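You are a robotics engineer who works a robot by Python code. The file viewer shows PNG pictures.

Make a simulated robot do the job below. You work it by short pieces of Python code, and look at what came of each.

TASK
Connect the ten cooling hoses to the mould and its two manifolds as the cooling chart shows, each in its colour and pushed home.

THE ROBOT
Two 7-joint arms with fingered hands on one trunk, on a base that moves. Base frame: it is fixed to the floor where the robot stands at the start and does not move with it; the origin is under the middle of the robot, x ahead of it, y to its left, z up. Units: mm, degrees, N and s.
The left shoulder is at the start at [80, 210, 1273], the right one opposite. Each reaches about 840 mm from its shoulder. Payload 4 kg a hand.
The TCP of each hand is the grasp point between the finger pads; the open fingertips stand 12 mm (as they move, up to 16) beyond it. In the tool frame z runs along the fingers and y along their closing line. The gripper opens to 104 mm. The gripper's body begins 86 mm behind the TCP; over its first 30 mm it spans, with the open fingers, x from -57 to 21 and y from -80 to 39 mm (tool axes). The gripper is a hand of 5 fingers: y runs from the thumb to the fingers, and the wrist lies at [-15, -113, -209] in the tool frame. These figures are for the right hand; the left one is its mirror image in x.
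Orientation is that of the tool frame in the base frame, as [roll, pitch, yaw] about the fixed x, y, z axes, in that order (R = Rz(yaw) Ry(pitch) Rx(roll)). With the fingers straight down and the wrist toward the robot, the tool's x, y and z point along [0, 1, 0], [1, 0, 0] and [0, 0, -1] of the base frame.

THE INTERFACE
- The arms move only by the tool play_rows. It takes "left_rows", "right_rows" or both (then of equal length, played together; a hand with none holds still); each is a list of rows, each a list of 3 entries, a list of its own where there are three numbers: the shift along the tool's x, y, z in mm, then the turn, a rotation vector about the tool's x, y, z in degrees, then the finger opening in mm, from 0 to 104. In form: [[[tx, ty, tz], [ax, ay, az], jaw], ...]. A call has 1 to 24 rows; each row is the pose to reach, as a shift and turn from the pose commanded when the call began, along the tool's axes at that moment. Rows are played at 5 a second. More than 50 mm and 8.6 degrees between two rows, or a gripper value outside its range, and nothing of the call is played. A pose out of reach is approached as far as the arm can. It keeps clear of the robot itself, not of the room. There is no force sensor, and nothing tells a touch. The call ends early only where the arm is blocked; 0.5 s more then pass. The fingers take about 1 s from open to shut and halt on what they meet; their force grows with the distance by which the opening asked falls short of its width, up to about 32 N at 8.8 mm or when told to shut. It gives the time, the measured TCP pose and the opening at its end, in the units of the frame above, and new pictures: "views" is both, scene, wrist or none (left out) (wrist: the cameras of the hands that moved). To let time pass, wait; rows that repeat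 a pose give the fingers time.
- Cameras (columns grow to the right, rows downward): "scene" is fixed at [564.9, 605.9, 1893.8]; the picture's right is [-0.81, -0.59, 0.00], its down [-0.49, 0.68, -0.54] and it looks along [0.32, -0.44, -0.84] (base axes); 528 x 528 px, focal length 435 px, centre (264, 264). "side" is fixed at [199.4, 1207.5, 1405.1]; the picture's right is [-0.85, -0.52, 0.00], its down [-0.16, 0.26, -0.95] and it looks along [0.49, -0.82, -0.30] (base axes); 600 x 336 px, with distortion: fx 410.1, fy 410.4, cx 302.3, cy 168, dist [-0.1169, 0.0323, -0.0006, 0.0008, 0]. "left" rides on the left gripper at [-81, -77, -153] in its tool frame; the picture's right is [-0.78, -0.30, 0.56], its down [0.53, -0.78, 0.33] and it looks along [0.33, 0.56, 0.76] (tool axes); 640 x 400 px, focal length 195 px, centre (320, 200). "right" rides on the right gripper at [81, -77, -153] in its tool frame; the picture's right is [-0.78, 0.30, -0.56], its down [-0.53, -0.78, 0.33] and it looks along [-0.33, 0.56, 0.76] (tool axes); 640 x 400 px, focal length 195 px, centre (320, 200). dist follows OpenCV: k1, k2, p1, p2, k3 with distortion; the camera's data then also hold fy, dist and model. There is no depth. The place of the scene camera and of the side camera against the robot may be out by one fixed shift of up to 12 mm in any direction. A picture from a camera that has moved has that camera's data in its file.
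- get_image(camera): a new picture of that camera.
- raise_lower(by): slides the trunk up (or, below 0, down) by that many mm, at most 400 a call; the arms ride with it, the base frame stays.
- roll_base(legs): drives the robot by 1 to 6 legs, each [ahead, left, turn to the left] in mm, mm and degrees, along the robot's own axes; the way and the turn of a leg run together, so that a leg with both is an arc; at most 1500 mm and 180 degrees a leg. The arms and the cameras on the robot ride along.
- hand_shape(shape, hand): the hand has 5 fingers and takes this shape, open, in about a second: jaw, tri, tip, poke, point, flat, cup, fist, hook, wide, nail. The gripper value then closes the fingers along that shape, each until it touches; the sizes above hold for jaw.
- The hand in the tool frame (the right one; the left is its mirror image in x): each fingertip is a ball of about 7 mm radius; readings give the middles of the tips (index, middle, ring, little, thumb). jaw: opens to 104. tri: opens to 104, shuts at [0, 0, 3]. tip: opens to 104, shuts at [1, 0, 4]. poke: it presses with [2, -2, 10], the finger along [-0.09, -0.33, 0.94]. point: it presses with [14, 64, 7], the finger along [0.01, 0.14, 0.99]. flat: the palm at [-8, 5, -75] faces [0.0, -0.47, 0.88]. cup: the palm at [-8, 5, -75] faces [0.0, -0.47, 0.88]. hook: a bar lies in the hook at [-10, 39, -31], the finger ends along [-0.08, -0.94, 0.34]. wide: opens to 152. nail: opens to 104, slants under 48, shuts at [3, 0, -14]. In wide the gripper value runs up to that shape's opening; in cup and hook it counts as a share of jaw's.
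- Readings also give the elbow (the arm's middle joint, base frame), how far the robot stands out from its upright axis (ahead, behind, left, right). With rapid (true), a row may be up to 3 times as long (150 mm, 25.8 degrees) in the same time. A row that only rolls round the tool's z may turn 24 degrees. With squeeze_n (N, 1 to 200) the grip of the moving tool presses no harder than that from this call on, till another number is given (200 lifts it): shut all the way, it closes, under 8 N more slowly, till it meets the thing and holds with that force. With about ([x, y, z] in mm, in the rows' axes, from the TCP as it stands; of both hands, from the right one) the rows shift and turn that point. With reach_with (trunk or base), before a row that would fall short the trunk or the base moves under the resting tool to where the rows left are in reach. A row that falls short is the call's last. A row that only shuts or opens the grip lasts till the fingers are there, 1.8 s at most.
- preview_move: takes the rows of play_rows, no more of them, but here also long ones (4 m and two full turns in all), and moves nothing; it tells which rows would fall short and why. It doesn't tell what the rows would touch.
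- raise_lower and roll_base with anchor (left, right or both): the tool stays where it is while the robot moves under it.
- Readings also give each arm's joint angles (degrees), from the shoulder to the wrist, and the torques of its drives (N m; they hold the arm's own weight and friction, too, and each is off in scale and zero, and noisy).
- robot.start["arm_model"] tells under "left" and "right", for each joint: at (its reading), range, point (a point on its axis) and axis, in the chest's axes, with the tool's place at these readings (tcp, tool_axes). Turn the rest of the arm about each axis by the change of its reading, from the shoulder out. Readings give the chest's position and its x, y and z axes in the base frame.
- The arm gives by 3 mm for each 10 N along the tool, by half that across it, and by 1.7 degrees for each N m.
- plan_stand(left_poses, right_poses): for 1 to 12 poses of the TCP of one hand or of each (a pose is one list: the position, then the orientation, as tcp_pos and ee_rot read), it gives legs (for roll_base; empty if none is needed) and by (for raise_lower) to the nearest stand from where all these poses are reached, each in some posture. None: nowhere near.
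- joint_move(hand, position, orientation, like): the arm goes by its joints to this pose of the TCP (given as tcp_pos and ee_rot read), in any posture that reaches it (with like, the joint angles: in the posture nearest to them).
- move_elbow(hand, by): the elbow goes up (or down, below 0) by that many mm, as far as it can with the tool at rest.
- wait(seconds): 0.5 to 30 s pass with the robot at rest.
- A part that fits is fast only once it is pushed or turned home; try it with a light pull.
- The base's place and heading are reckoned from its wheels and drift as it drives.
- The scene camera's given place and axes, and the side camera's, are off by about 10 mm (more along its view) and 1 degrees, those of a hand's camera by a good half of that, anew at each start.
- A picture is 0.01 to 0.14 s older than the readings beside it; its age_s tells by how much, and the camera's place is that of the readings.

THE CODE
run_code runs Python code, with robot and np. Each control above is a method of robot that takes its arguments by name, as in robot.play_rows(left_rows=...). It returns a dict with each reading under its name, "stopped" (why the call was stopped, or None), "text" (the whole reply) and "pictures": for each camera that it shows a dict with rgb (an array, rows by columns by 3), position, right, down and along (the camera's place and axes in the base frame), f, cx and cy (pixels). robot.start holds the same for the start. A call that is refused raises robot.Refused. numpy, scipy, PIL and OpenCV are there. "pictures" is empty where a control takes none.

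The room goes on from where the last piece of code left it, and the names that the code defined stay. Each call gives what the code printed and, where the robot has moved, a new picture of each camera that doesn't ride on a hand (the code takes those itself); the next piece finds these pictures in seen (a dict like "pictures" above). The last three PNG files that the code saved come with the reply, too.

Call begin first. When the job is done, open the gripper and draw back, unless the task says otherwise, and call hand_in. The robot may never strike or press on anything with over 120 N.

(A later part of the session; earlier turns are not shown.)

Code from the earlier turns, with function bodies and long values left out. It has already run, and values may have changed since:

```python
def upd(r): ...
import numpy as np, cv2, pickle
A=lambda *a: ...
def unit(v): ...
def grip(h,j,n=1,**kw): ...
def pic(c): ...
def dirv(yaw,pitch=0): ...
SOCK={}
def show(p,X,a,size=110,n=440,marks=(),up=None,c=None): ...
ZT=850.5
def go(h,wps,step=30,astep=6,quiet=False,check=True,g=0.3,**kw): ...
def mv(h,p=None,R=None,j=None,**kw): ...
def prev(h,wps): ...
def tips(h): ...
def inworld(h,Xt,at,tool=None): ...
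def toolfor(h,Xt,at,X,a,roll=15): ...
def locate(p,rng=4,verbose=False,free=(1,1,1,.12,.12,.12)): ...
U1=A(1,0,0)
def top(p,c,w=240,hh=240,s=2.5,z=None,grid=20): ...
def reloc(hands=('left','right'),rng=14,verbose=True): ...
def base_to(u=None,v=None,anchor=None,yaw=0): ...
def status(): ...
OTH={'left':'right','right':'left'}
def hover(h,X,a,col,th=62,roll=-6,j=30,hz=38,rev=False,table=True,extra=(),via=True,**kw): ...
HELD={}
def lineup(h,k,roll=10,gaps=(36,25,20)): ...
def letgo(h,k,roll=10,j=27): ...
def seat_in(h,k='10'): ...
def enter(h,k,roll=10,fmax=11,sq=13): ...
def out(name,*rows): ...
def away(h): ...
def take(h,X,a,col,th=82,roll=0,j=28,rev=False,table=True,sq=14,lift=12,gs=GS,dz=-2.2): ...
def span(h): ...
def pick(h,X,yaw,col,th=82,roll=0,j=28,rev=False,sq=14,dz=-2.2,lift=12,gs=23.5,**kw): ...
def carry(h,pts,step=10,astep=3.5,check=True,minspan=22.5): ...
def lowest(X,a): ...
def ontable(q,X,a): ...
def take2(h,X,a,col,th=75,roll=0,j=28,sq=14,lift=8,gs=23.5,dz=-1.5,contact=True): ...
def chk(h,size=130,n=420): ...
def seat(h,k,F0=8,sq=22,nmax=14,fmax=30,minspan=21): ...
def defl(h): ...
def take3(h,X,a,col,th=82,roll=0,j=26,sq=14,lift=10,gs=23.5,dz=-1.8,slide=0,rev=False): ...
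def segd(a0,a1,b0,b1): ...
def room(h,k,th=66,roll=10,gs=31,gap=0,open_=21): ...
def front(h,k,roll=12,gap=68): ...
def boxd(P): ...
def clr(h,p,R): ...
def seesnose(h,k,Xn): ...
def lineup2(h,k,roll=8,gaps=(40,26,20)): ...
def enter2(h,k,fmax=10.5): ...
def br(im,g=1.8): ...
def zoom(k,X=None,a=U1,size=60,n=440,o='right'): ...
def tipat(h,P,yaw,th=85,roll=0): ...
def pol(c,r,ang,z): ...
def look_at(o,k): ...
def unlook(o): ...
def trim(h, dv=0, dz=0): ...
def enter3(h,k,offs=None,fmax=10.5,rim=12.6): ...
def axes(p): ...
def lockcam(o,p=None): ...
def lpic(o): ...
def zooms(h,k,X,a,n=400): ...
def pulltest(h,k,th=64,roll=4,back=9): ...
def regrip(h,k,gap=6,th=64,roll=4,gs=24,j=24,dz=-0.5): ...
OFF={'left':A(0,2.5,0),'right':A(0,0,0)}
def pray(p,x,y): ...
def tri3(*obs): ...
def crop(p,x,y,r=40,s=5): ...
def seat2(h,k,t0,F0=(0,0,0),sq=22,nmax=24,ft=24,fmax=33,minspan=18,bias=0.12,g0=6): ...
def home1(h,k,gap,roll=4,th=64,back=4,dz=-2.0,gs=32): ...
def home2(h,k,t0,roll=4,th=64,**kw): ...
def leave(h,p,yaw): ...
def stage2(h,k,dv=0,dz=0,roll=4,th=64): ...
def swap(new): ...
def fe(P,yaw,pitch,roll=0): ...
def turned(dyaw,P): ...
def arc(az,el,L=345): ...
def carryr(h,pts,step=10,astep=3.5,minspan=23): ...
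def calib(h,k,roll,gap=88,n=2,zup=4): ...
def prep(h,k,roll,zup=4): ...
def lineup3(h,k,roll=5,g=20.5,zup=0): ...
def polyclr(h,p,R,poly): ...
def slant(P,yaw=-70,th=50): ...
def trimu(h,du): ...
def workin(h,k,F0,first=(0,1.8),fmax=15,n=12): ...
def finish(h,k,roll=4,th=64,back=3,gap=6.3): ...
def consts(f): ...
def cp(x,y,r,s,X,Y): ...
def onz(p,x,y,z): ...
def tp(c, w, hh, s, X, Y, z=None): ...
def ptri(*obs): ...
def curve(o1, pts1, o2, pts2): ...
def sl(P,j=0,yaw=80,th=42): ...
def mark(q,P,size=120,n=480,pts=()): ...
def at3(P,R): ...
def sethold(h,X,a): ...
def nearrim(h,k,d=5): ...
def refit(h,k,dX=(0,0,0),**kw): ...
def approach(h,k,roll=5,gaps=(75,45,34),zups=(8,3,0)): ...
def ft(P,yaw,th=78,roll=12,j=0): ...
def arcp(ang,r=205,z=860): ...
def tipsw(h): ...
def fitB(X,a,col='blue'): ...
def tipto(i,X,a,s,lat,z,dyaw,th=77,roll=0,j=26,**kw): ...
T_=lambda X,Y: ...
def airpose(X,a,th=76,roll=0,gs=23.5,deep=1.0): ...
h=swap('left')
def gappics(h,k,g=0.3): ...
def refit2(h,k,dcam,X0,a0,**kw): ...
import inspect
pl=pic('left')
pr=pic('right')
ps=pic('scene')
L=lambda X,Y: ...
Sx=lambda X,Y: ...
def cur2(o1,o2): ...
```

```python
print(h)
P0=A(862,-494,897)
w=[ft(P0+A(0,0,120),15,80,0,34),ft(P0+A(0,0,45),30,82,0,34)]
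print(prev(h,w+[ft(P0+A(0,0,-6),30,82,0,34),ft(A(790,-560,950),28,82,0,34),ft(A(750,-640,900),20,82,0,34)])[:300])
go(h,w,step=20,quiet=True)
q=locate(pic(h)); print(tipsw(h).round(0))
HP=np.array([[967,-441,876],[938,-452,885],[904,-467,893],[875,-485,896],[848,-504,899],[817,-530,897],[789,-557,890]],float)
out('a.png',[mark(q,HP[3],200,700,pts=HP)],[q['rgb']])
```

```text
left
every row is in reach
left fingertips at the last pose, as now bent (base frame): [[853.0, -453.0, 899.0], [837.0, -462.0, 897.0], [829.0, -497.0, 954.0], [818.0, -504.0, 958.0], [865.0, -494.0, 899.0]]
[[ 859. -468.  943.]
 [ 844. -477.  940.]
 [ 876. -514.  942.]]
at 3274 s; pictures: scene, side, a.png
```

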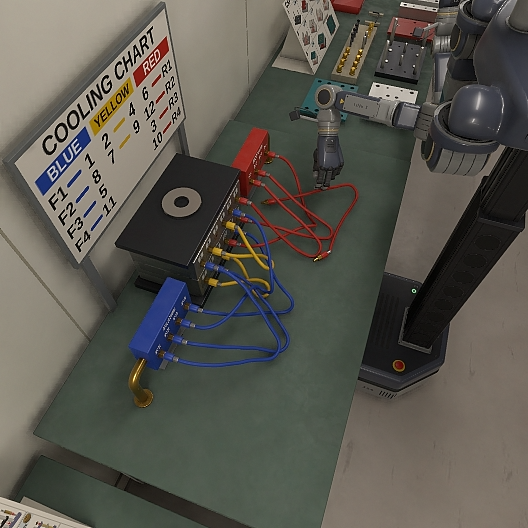

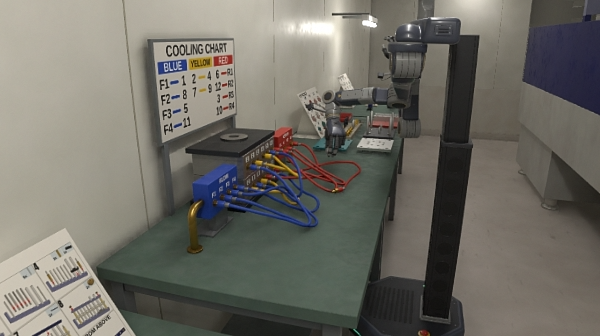

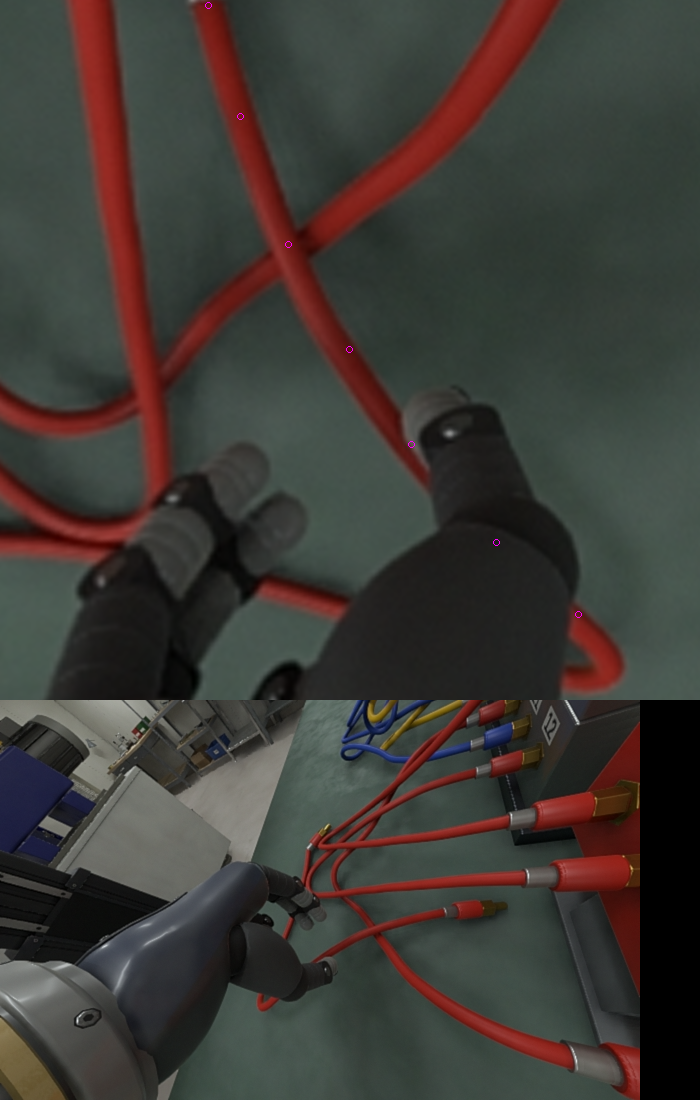

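```python
go(h,[ft(P0+A(0,0,15),30,82,0,34),ft(P0+A(0,0,-7),30,82,0,34)],step=10,quiet=True)
q1=locate(pic(h)); print(tipsw(h).round(0))
grip(h,0,n=3,squeeze_n=8); print(span(h),tips(h))
q=locate(pic(h))
out('a.png',[mark(q1,HP[3],140,500,pts=HP),mark(q,HP[3],140,500,pts=HP)])
```

```text
[[ 857. -469.  889.]
 [ 841. -479.  886.]
 [ 874. -515.  888.]]
12.2 [[-10.2, 6.8, 5.4], [10.3, 2.2, 4.6], [0.6, -7.7, 5.7]]
at 3277 s; pictures: scene, side, a.png
```

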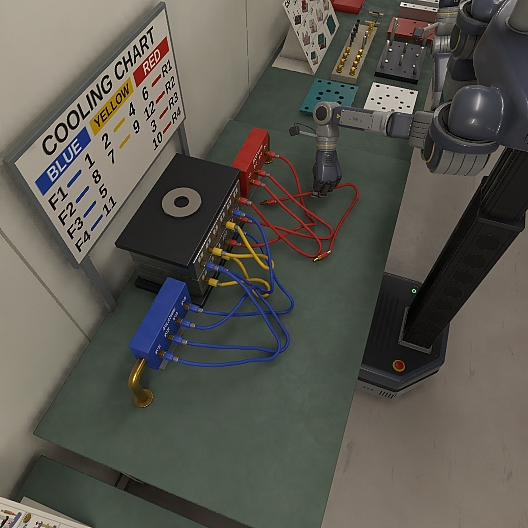

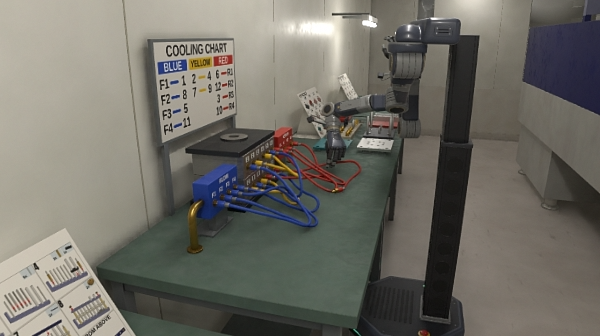

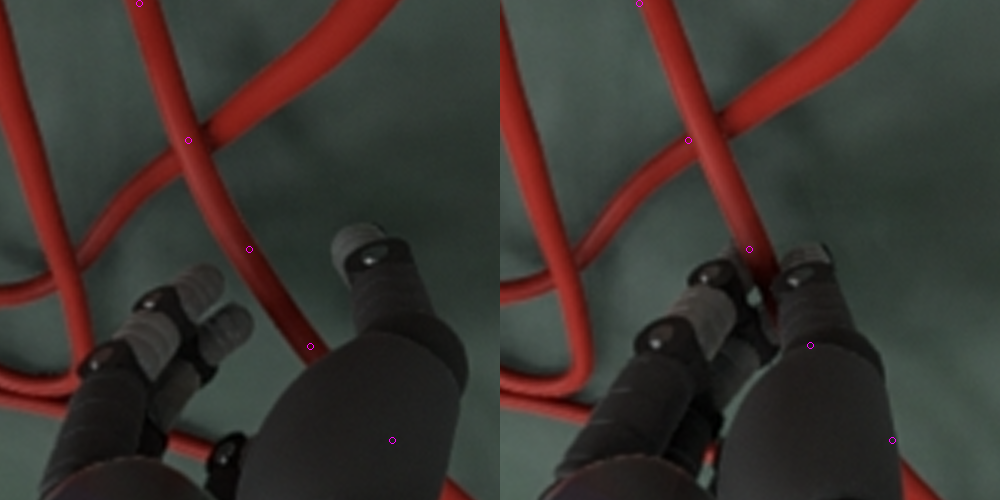

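```python
go(h,[ft(P0+A(0,0,10),30,82,0,None),ft(P0+A(-32,-26,22),30,82,0,None)],step=8,quiet=True)
q=locate(pic(h)); print(span(h),tips(h))
out('a.png',[mark(q,HP[2],260,600,pts=HP),crop(pic('scene'),300,210,75,4)])
```

```text
12.65 [[-11.1, 7.7, 5.3], [10.3, 2.2, 4.6], [0.6, -7.7, 5.7]]
at 3280 s; pictures: scene, side, a.png
```

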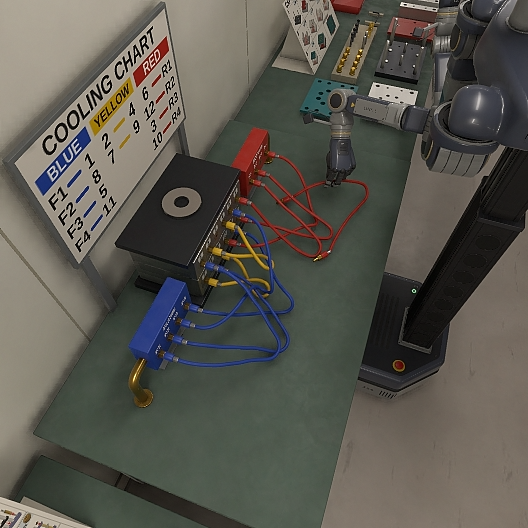

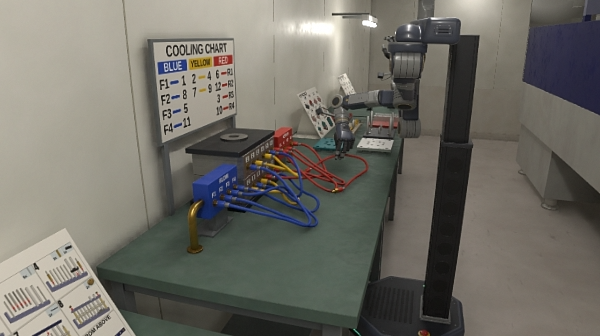

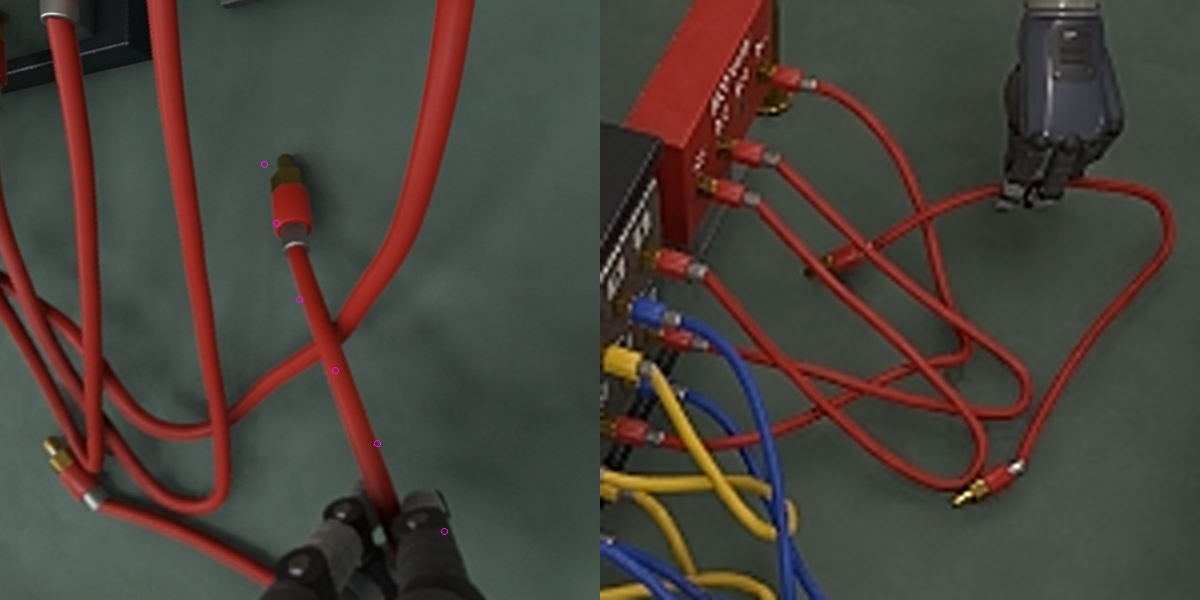

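```python
go(h,[ft(A(800,-545,945),30,80,0,None),ft(A(775,-572,965),30,78,0,None)],step=8,quiet=True)
q=locate(pic(h)); print(span(h),tips(h))
out('a.png',[mark(q,HP[3],300,600,pts=HP),crop(pic('scene'),310,205,75,4)])
```

```text
12.65 [[-11.1, 7.7, 5.3], [10.3, 2.2, 4.6], [0.6, -7.7, 5.7]]
at 3283 s; pictures: scene, side, a.png
```

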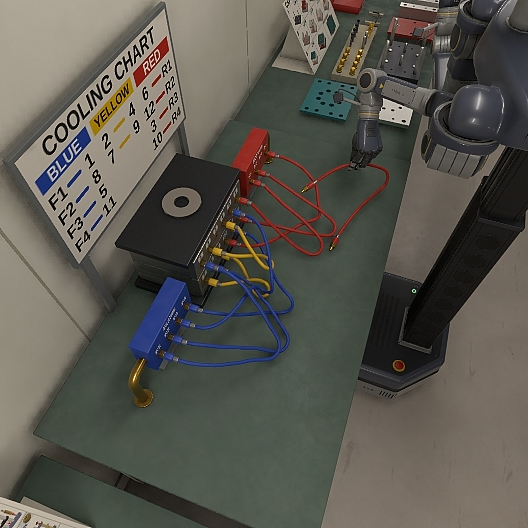

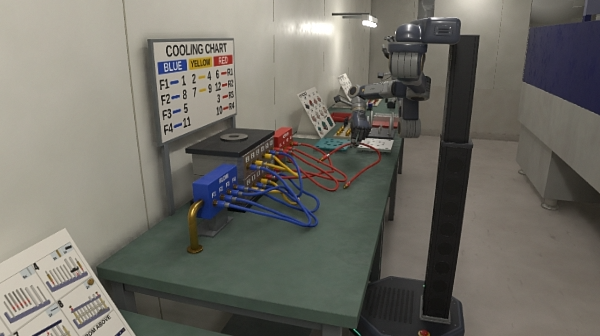

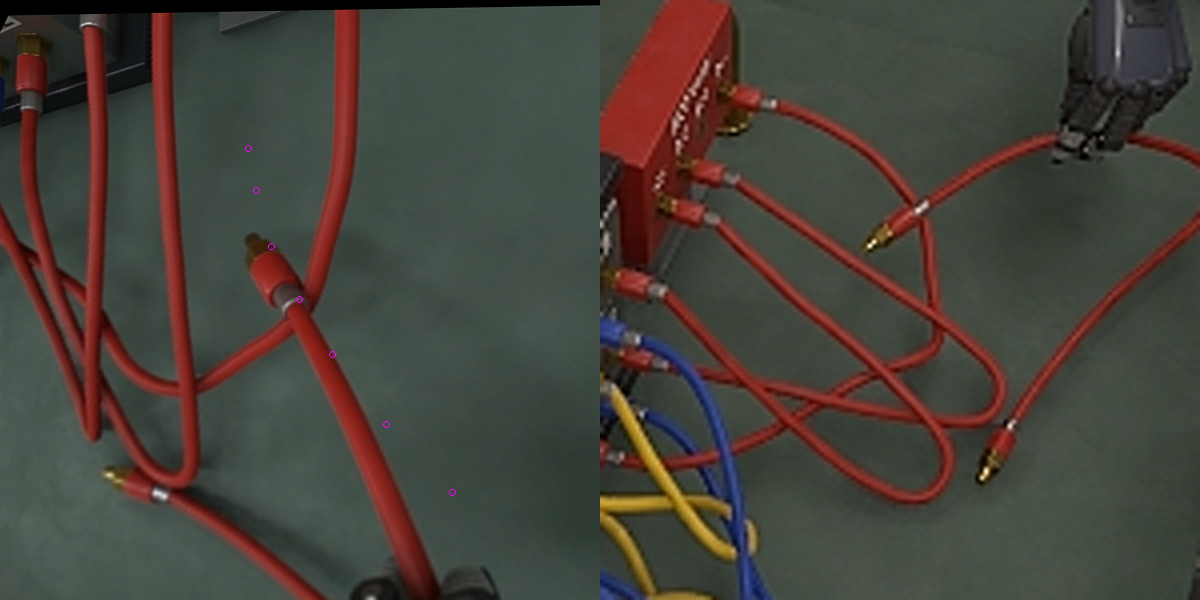

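```python
go(h,[ft(A(778,-572,1000),30,74,0,None),ft(A(768,-590,1015),26,72,0,None)],step=8,quiet=True)
q=locate(pic(h)); print(span(h),tips(h))
out('a.png',[mark(q,HP[3],300,600,pts=HP),crop(pic('scene'),325,200,75,4)])
```

```text
13.15 [[-11.1, 7.7, 5.3], [10.1, 3.2, 4.6], [0.6, -7.7, 5.7]]
at 3286 s; pictures: scene, side, a.png
```

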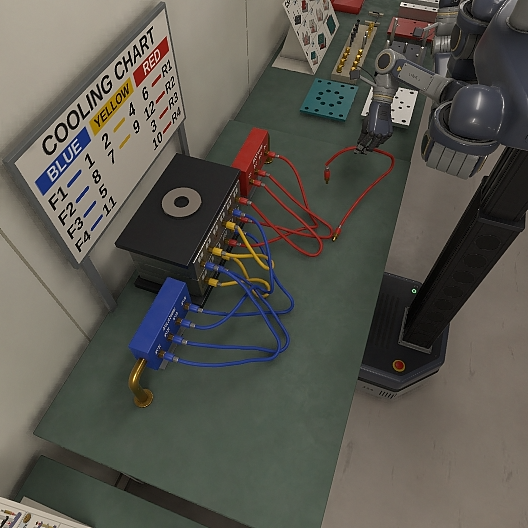

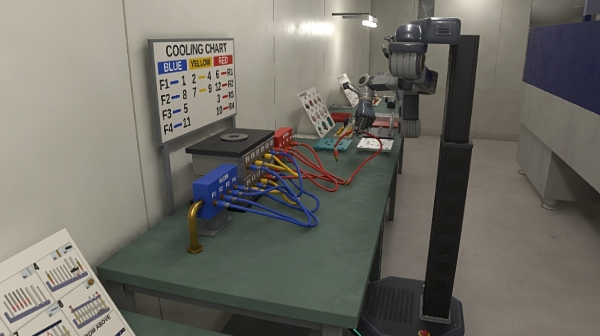

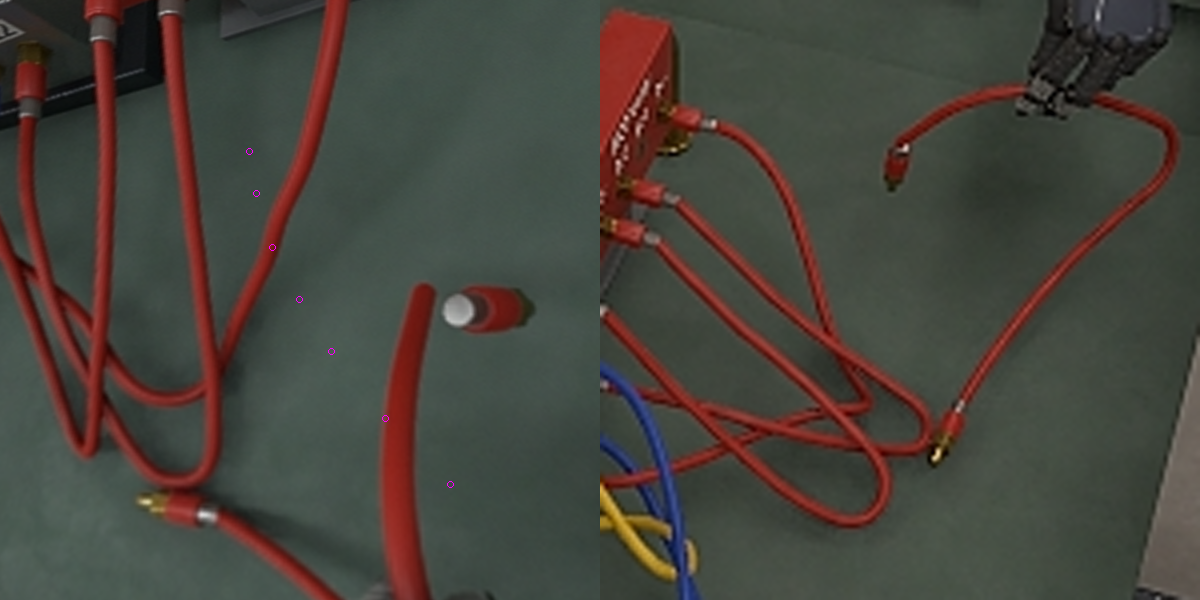

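```python
upd(robot.wait(seconds=2))
q=locate(pic(h)); print(span(h),tips(h))
out('a.png',[mark(q,A(850,-540,940),200,600),crop(pic('scene'),345,170,50,6)])
```

```text
13.15 [[-11.1, 7.7, 5.3], [10.1, 3.2, 4.6], [0.6, -7.7, 5.7]]
at 3293 s; pictures: scene, side, a.png
```

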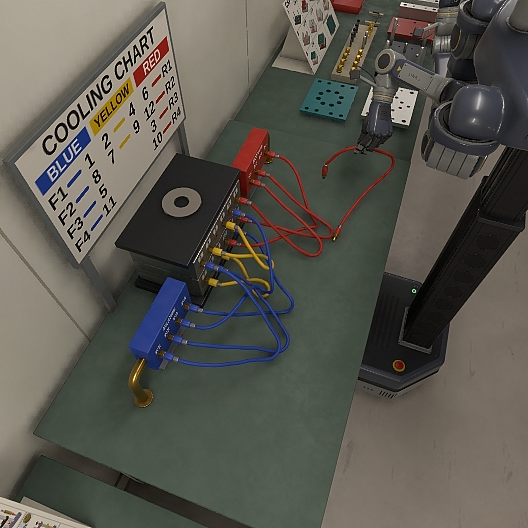

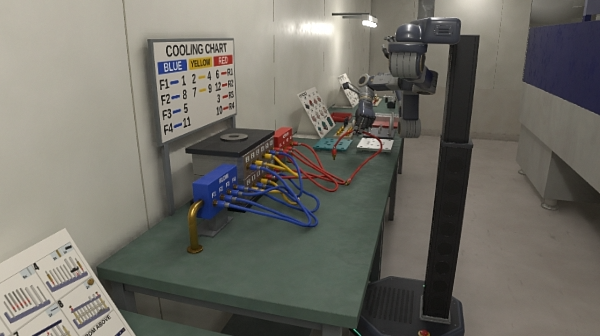

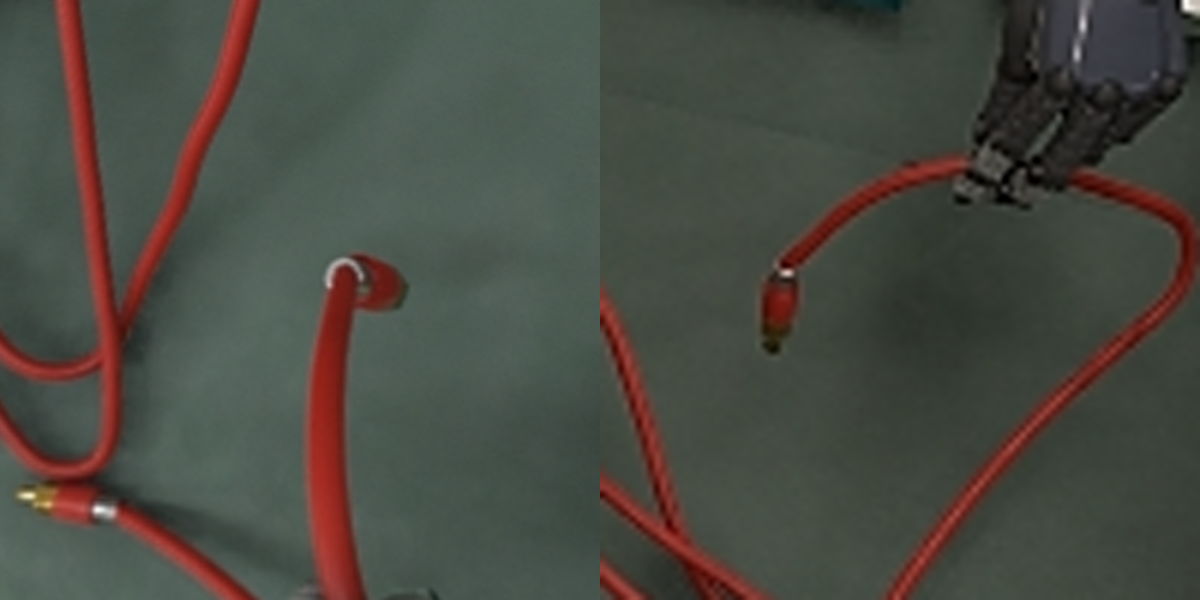

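```python
go(h,[ft(A(805,-605,1000),15,72,0,None),ft(A(805,-607,950),12,74,0,None),ft(A(780,-610,910),10,78,0,None),ft(A(752,-612,880),10,80,0,None),ft(A(745,-613,864),10,80,0,None)],step=8,quiet=True)
q=locate(pic(h)); print(span(h),tips(h),tipsw(h).round(0))
out('a.png',[top(q,(800,-520),400,400,1.6),crop(pic('scene'),345,200,70,4.5)])
```

```text
12.600000000000001 [[-11.1, 7.7, 5.3], [10.6, 2.1, 5.1], [0.6, -7.7, 5.7]] [[ 756. -605.  863.]
 [ 736. -614.  859.]
 [ 747. -622.  860.]]
at 3300 s; pictures: scene, side, a.png
```

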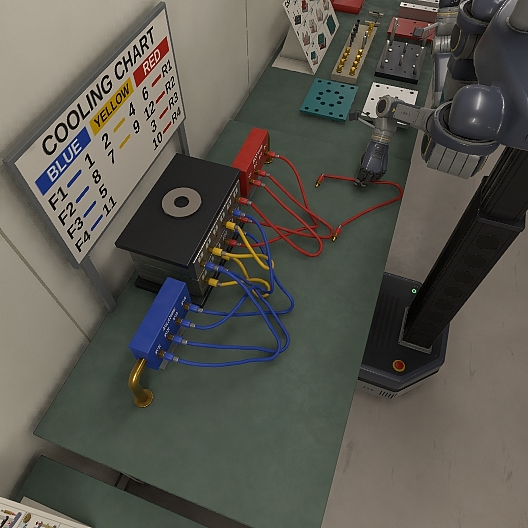

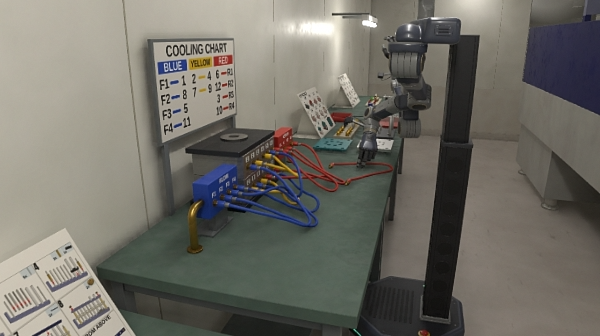

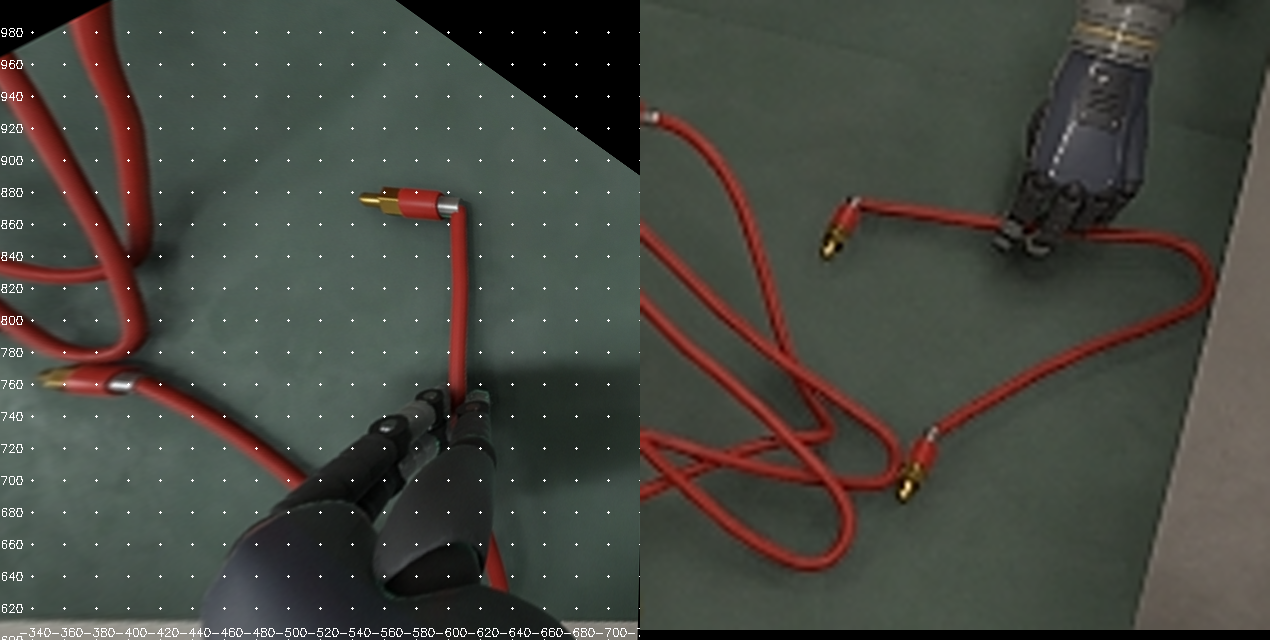

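```python
go(h,[ft(A(770,-622,864),10,80,0,None)],step=6,quiet=True)
grip(h,10); grip(h,22); grip(h,30)
go(h,[ft(A(770,-622,900),10,80,0,30),ft(A(790,-600,1000),10,80,0,30)],step=15,quiet=True)
q=locate(pic(h))
out('a.png',[top(q,(800,-520),400,400,1.6),crop(pic('scene'),345,200,70,4.5)])
```

```text
at 3307 s; pictures: scene, side, a.png
```

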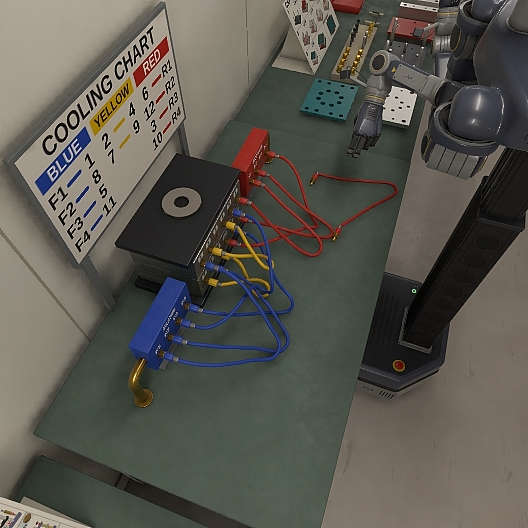

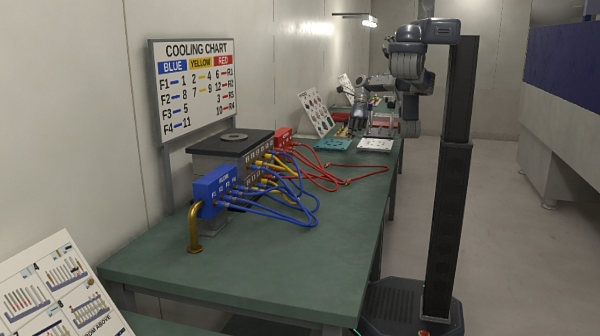

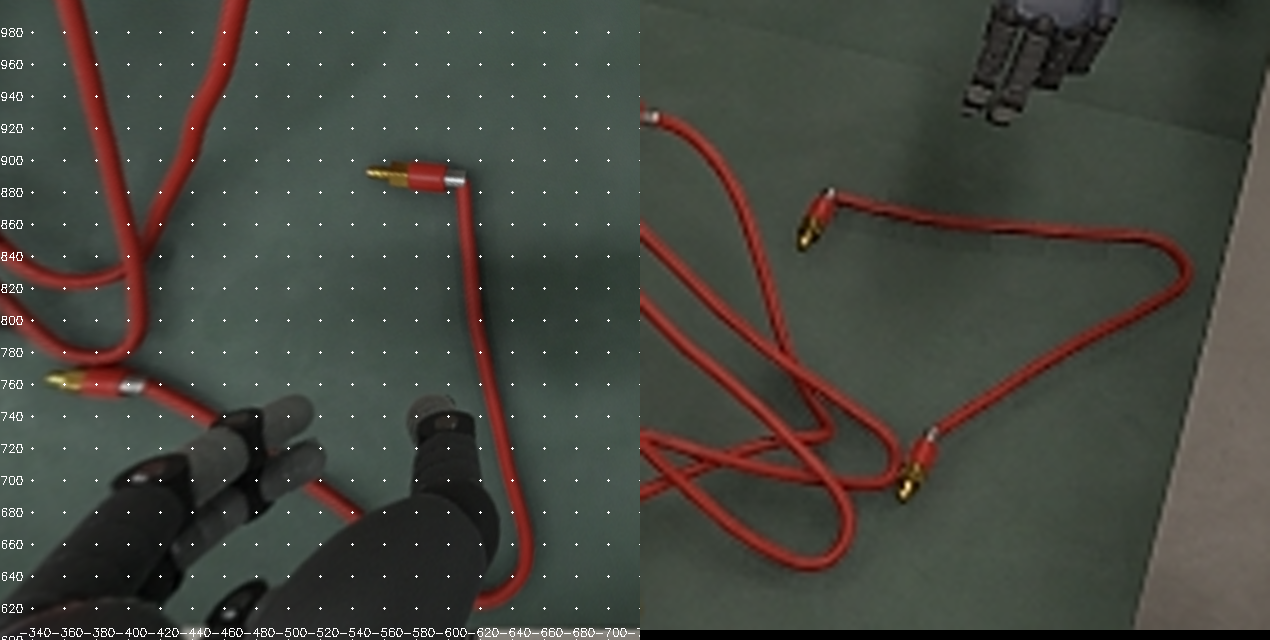

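```python
go(h,[ft(A(800,-450,1090),5,78,0,26),ft(A(820,-310,1110),0,76,0,26)],step=30,quiet=True)
upd(robot.move_elbow(hand=h,by=-100))
h=swap('right')
base_to(478,-467)
reloc((h,))
X,a,q=hover(h,A(892,-563,ZT+9.25),dirv(86),'red',th=77,roll=0,j=26)
print(X,np.degrees(np.arctan2(a[1],a[0])))
out('a.png',[show(q,X,a,size=130,n=500)],[q['rgb']])
```

```text
right [ 914.7 -745.4 1053. ] q [ 11. -10.   4. 130.   5. -70.  55.] elbow [ 488.4 -689.2 1040.4]
left [ 705.4   13.8 1390.7] q [ 66.  -6.   8. 122.  -8.  40.  32.] elbow [ 545.5 -331.9 1036.8]
base [ 479.9 -468.2   -0.3] None
reloc [4] [0.1, -2.98, -0.22]
reloc [4] [0.0, -0.01, -0.01]
plug [ 891.1 -565.6  859. ] yaw 82.5 pitch -1.6 cost 41.1
[ 891.1 -565.6  859.8] 82.4921831872701
at 3337 s; pictures: scene, side, a.png
```

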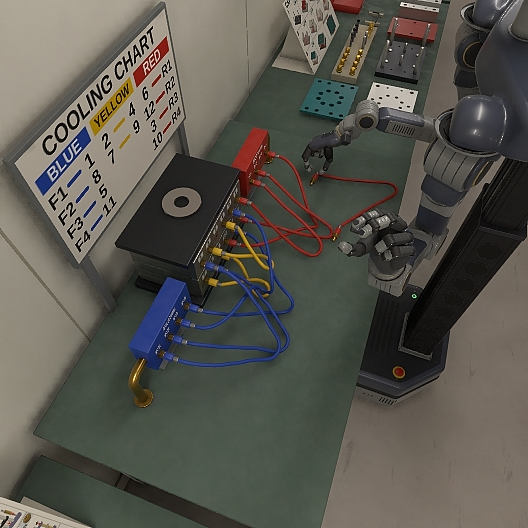

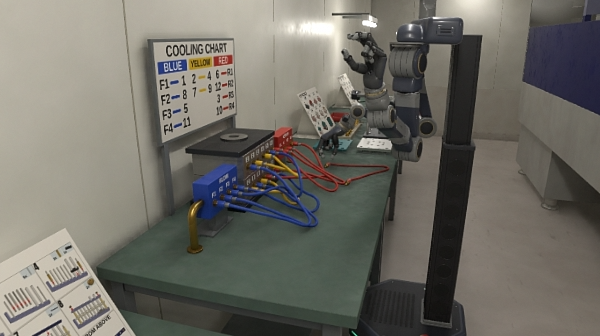

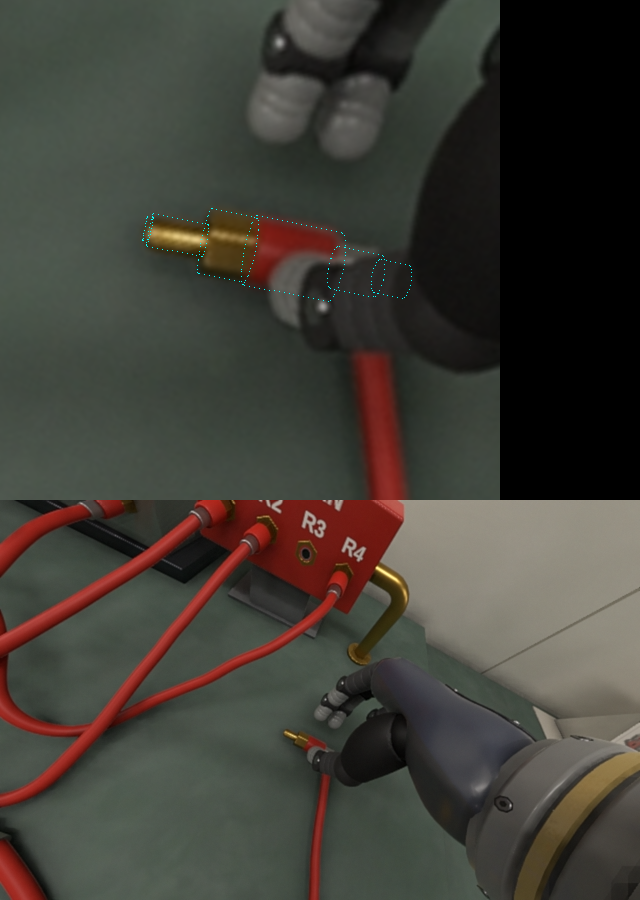

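```python
ims=take3(h,X,a,'red',th=77,j=26,dz=-2.2)
out('a.png',ims)
```

```text
grasp error along 0.6 side 0.8, plug above tips -0.3
   grasp error along 1.0 side 0.5, plug above tips 0.1
   took: span 27.2 [[8.1, 12.2, 4.3], [-9.1, 12.8, 4.6], [0.3, -14.7, 3.4]]
at 3342 s; pictures: scene, side, a.png
```

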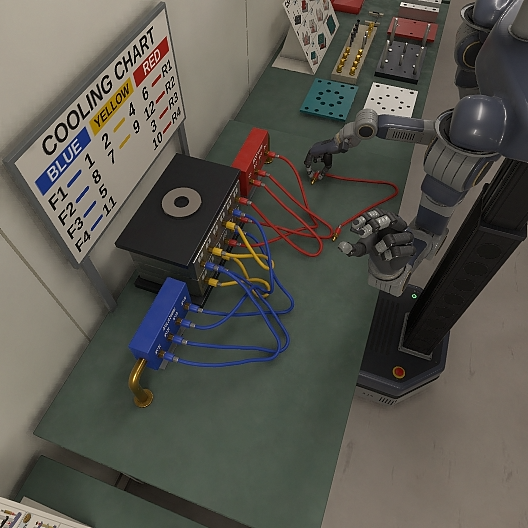

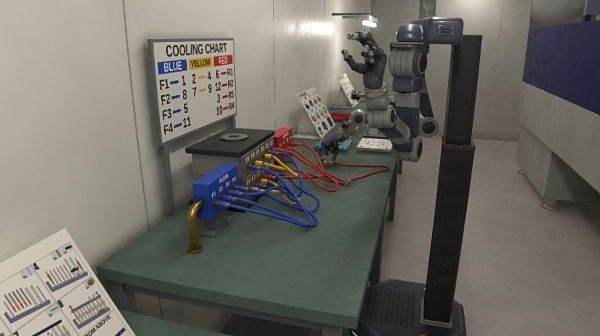

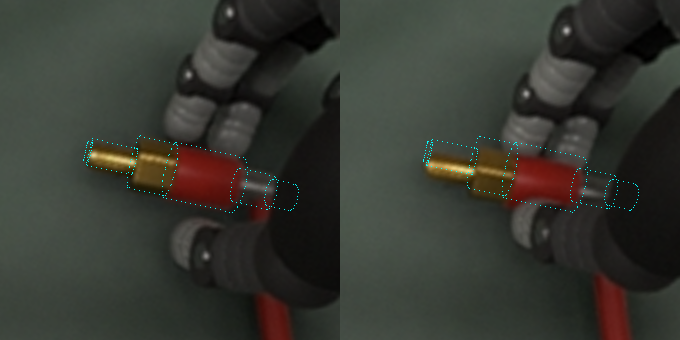

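```python
k='R3'
carry(h,[(A(893,-568,905),dirv(80),0),(A(905,-575,955),dirv(50),0),(A(920,-570,1000),dirv(15),0),(A(935,-530,1015),dirv(0),0),(SOCK[k]+A(-92,0,50),U1,0)],minspan=23.5,step=10,astep=4)
look_at(OTH[h],k); lockcam(OTH[h]); OFF[h]=np.zeros(3)
X,a,ims=refit(h,k,sigX=4,siga=9)
out('a.png',ims)
```

```text
spans [27.2, 27.2, 28.8, 28.8, 28.8] at [ 929.6 -498.1 1015.7] q [ -70.   43.   42.   77.  -70. -110.  105.]
   lock left [ 0.2 -0.7 -0. ] [ 0.1 -0.   0. ]
plug [ 951.9 -492.  1011. ] yaw 0.4 pitch -2.6 cost 1301.8
   real-model [-3.1  5.4 -1.3] tip [-79.8   5.6  49.3] [0.999, 0.007, -0.045]
at 3353 s; pictures: scene, side, a.png
```

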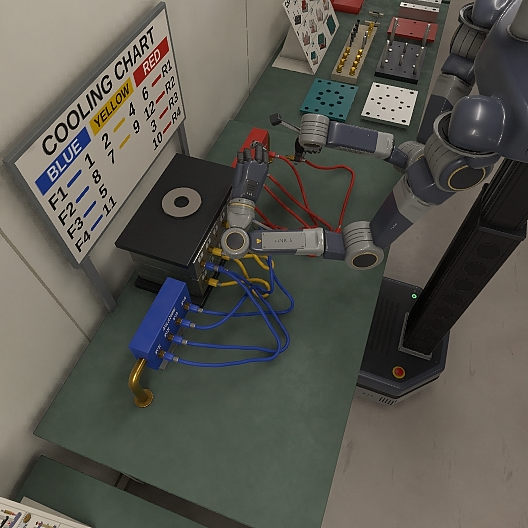

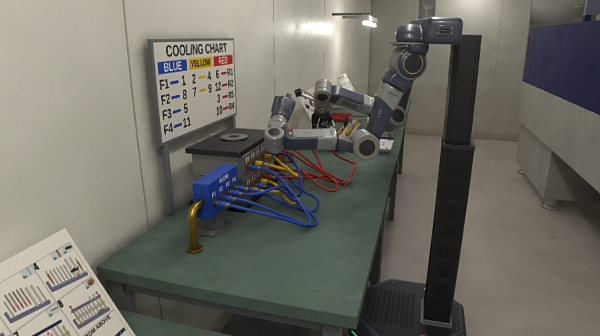

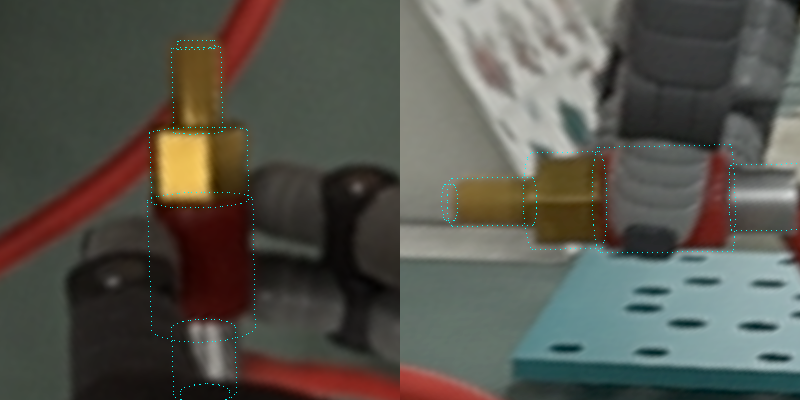

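```python
sethold(h,X,a); print(tips(h),HELD[h])
for r in (-4,-2,0,2,4): print(r,room(h,k,roll=r,open_=19.5))
q=pic(h); qq=locate(q); print('own cam loc-raw',(qq['position']-q['position']).round(2),qq['nlab'])
X,a,ims,ok=approach(h,k,0,gaps=(60,31),zups=(40,20))
q=pic(h); qq=locate(q); print('own cam loc-raw',(qq['position']-q['position']).round(2),qq['nlab'],ok,span(h))
out('a.png',ims+[show(q,SOCK['R4']-0.3*U1,U1,size=130,n=400,c=SOCK[k]-15*U1),show(q,SOCK['R2']-0.3*U1,U1,size=130,n=400,c=SOCK[k]-15*U1)])
```

```text
[[9.4, 11.8, 3.7], [-9.0, 13.2, 3.6], [-0.4, -14.9, 2.7]] (array([20.6, -6.1,  9.5]), array([ 1. , -0. ,  0.3]), 'red')
-4 {'R4': 2.7, 'R2': 1.3}
-2 {'R4': 1.7, 'R2': 2.3}
0 {'R4': 0.7, 'R2': 3.4}
2 {'R4': -0.2, 'R2': 4.5}
4 {'R4': -1.1, 'R2': 5.3}
own cam loc-raw [-1.7 -1.8 -0.5] 4
plug [ 988.4 -499.2 1001.6] yaw -0.0 pitch 0.8 cost 1443.5
   real-model [ 0.3 -0.8 -0.6] tip [-43.3  -1.7  40.8] [1.0, -0.001, 0.013]
plug [1015.9 -496.8  982.6] yaw 0.3 pitch 2.3 cost 3296.6
   real-model [-0.  -0.5  0.6] tip [-15.8   0.8  22.2] [0.999, 0.005, 0.04]
own cam loc-raw [0. 0. 0.] 0 True 27.4
at 3356 s; pictures: scene, side, a.png
```

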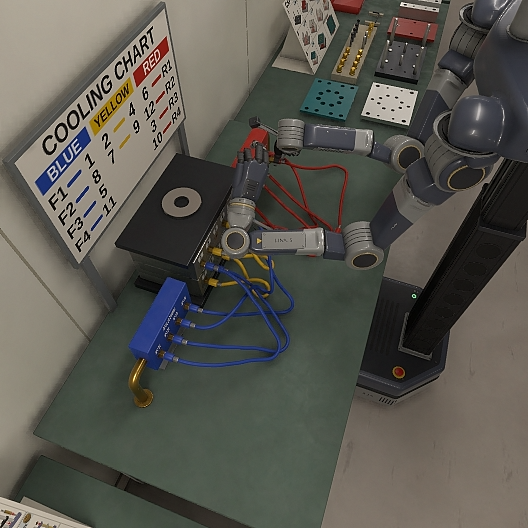

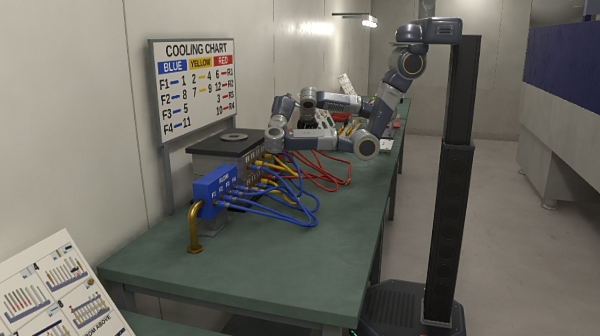

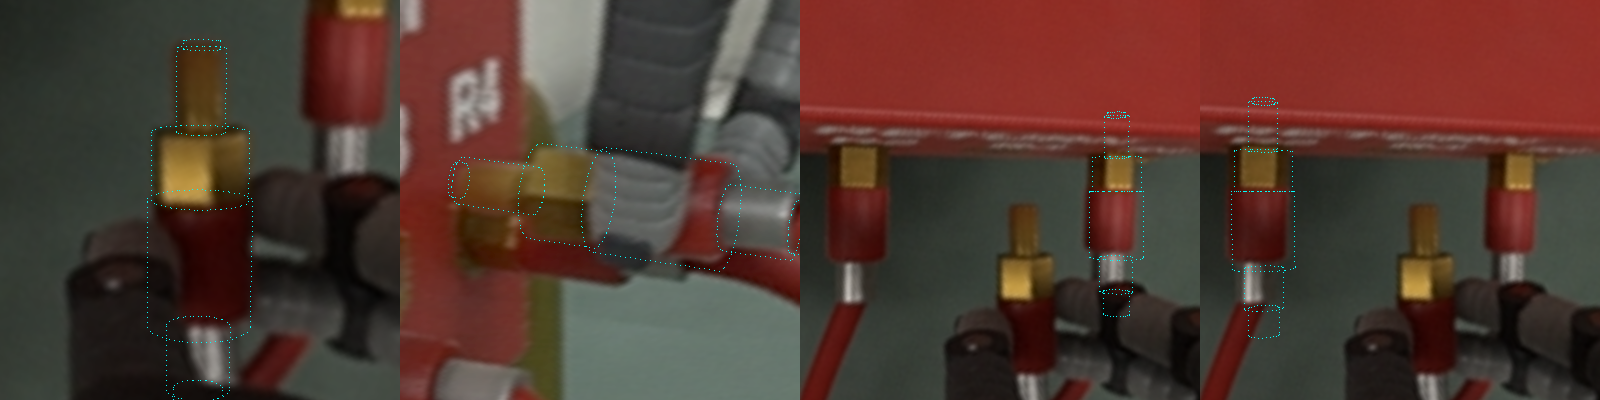

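```python
dcam=(-1.3,-1.8,-0.5)
X,a,ims=refit2(h,k,dcam,X+A(0,-1.8,0),a,sigX=3,siga=3)
sethold(h,X,a)
roll=-1.5
p,R=toolfor(h,*HELD[h][:2],SOCK[k]-27*U1,U1,roll); mv(h,p,R,step=6,astep=3,quiet=True)
Xm,am=inworld(h,*HELD[h][:2])
X,a,ims2=refit2(h,k,dcam,Xm,am,sigX=2,siga=3); print((X-Xm).round(1),span(h))
out('a.png',ims,ims2)
out('b.png',nearrim(h,k))
```

```text
plug [1015.2 -498.3  982.4] yaw -1.3 pitch 2.3 cost 3253.0
   tip [-16.5  -1.1  22. ] [0.999, -0.023, 0.039]
plug [1020.8 -498.6  959.2] yaw -3.6 pitch -8.7 cost 4082.8
   tip [-11.1  -2.   -4.1] [0.987, -0.061, -0.151]
[-0.2 -2.1 -2.7] 27.4
   tip [-5.4 -0.9  0.9] span 27.4
at 3359 s; pictures: scene, side, a.png, b.png
```

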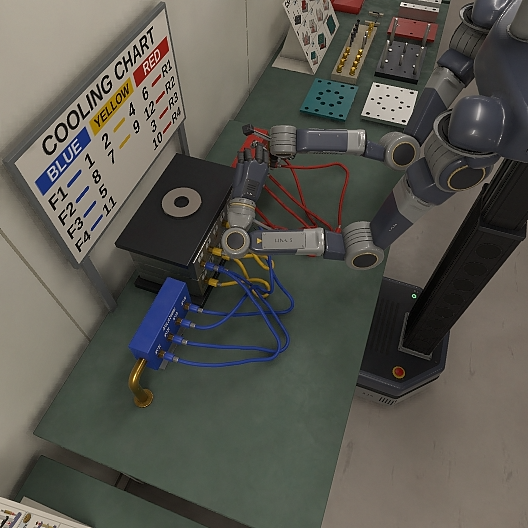

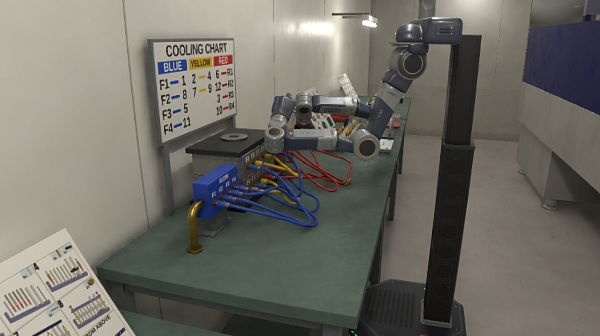

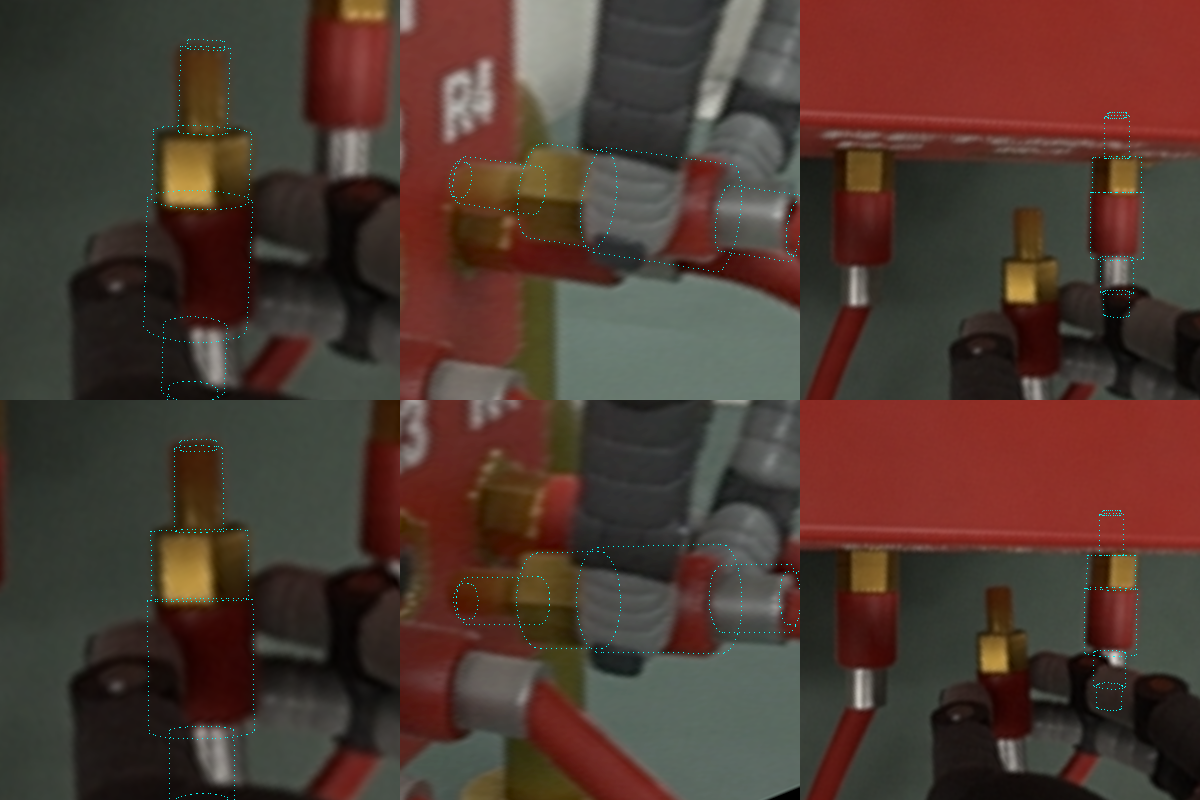

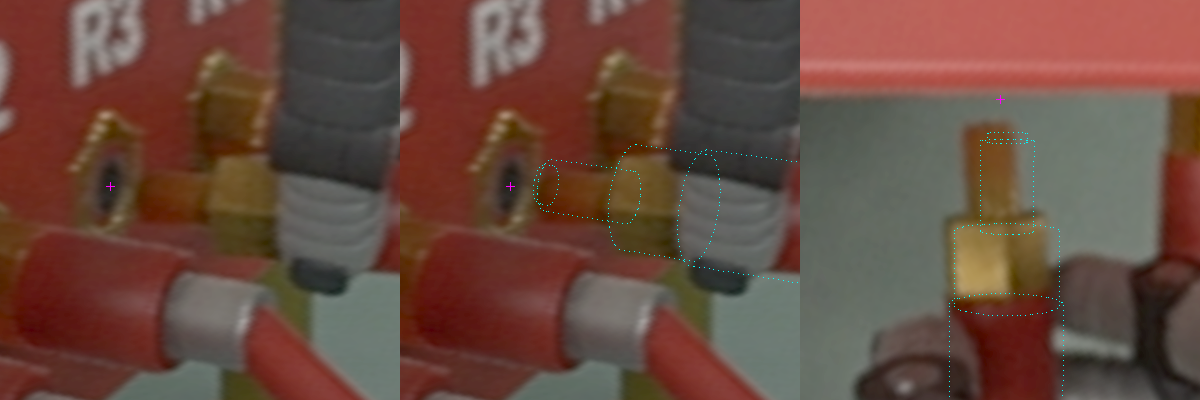

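```python
Xm,am=inworld(h,*HELD[h][:2]); tip=Xm+15.5*am+A(0,0.4,-1.5); a=unit(am+A(0,0,-0.06)); sethold(h,tip-15.5*a,a)
p,R=toolfor(h,*HELD[h][:2],SOCK[k]-22*U1,U1,roll); mv(h,p,R,step=4,astep=2,quiet=True)
ims=nearrim(h,k,d=4)
out('b.png',ims)
print(HELD[h],tips(h))
```

```text
tip [-4.7 -0.4 -0.2] span 27.8
(array([20. , -3.7, 10.1]), array([1. , 0. , 0.3]), 'red') [[7.7, 12.8, 4.0], [-7.9, 13.0, 3.3], [-0.4, -14.9, 2.7]]
at 3361 s; pictures: scene, side, b.png
```

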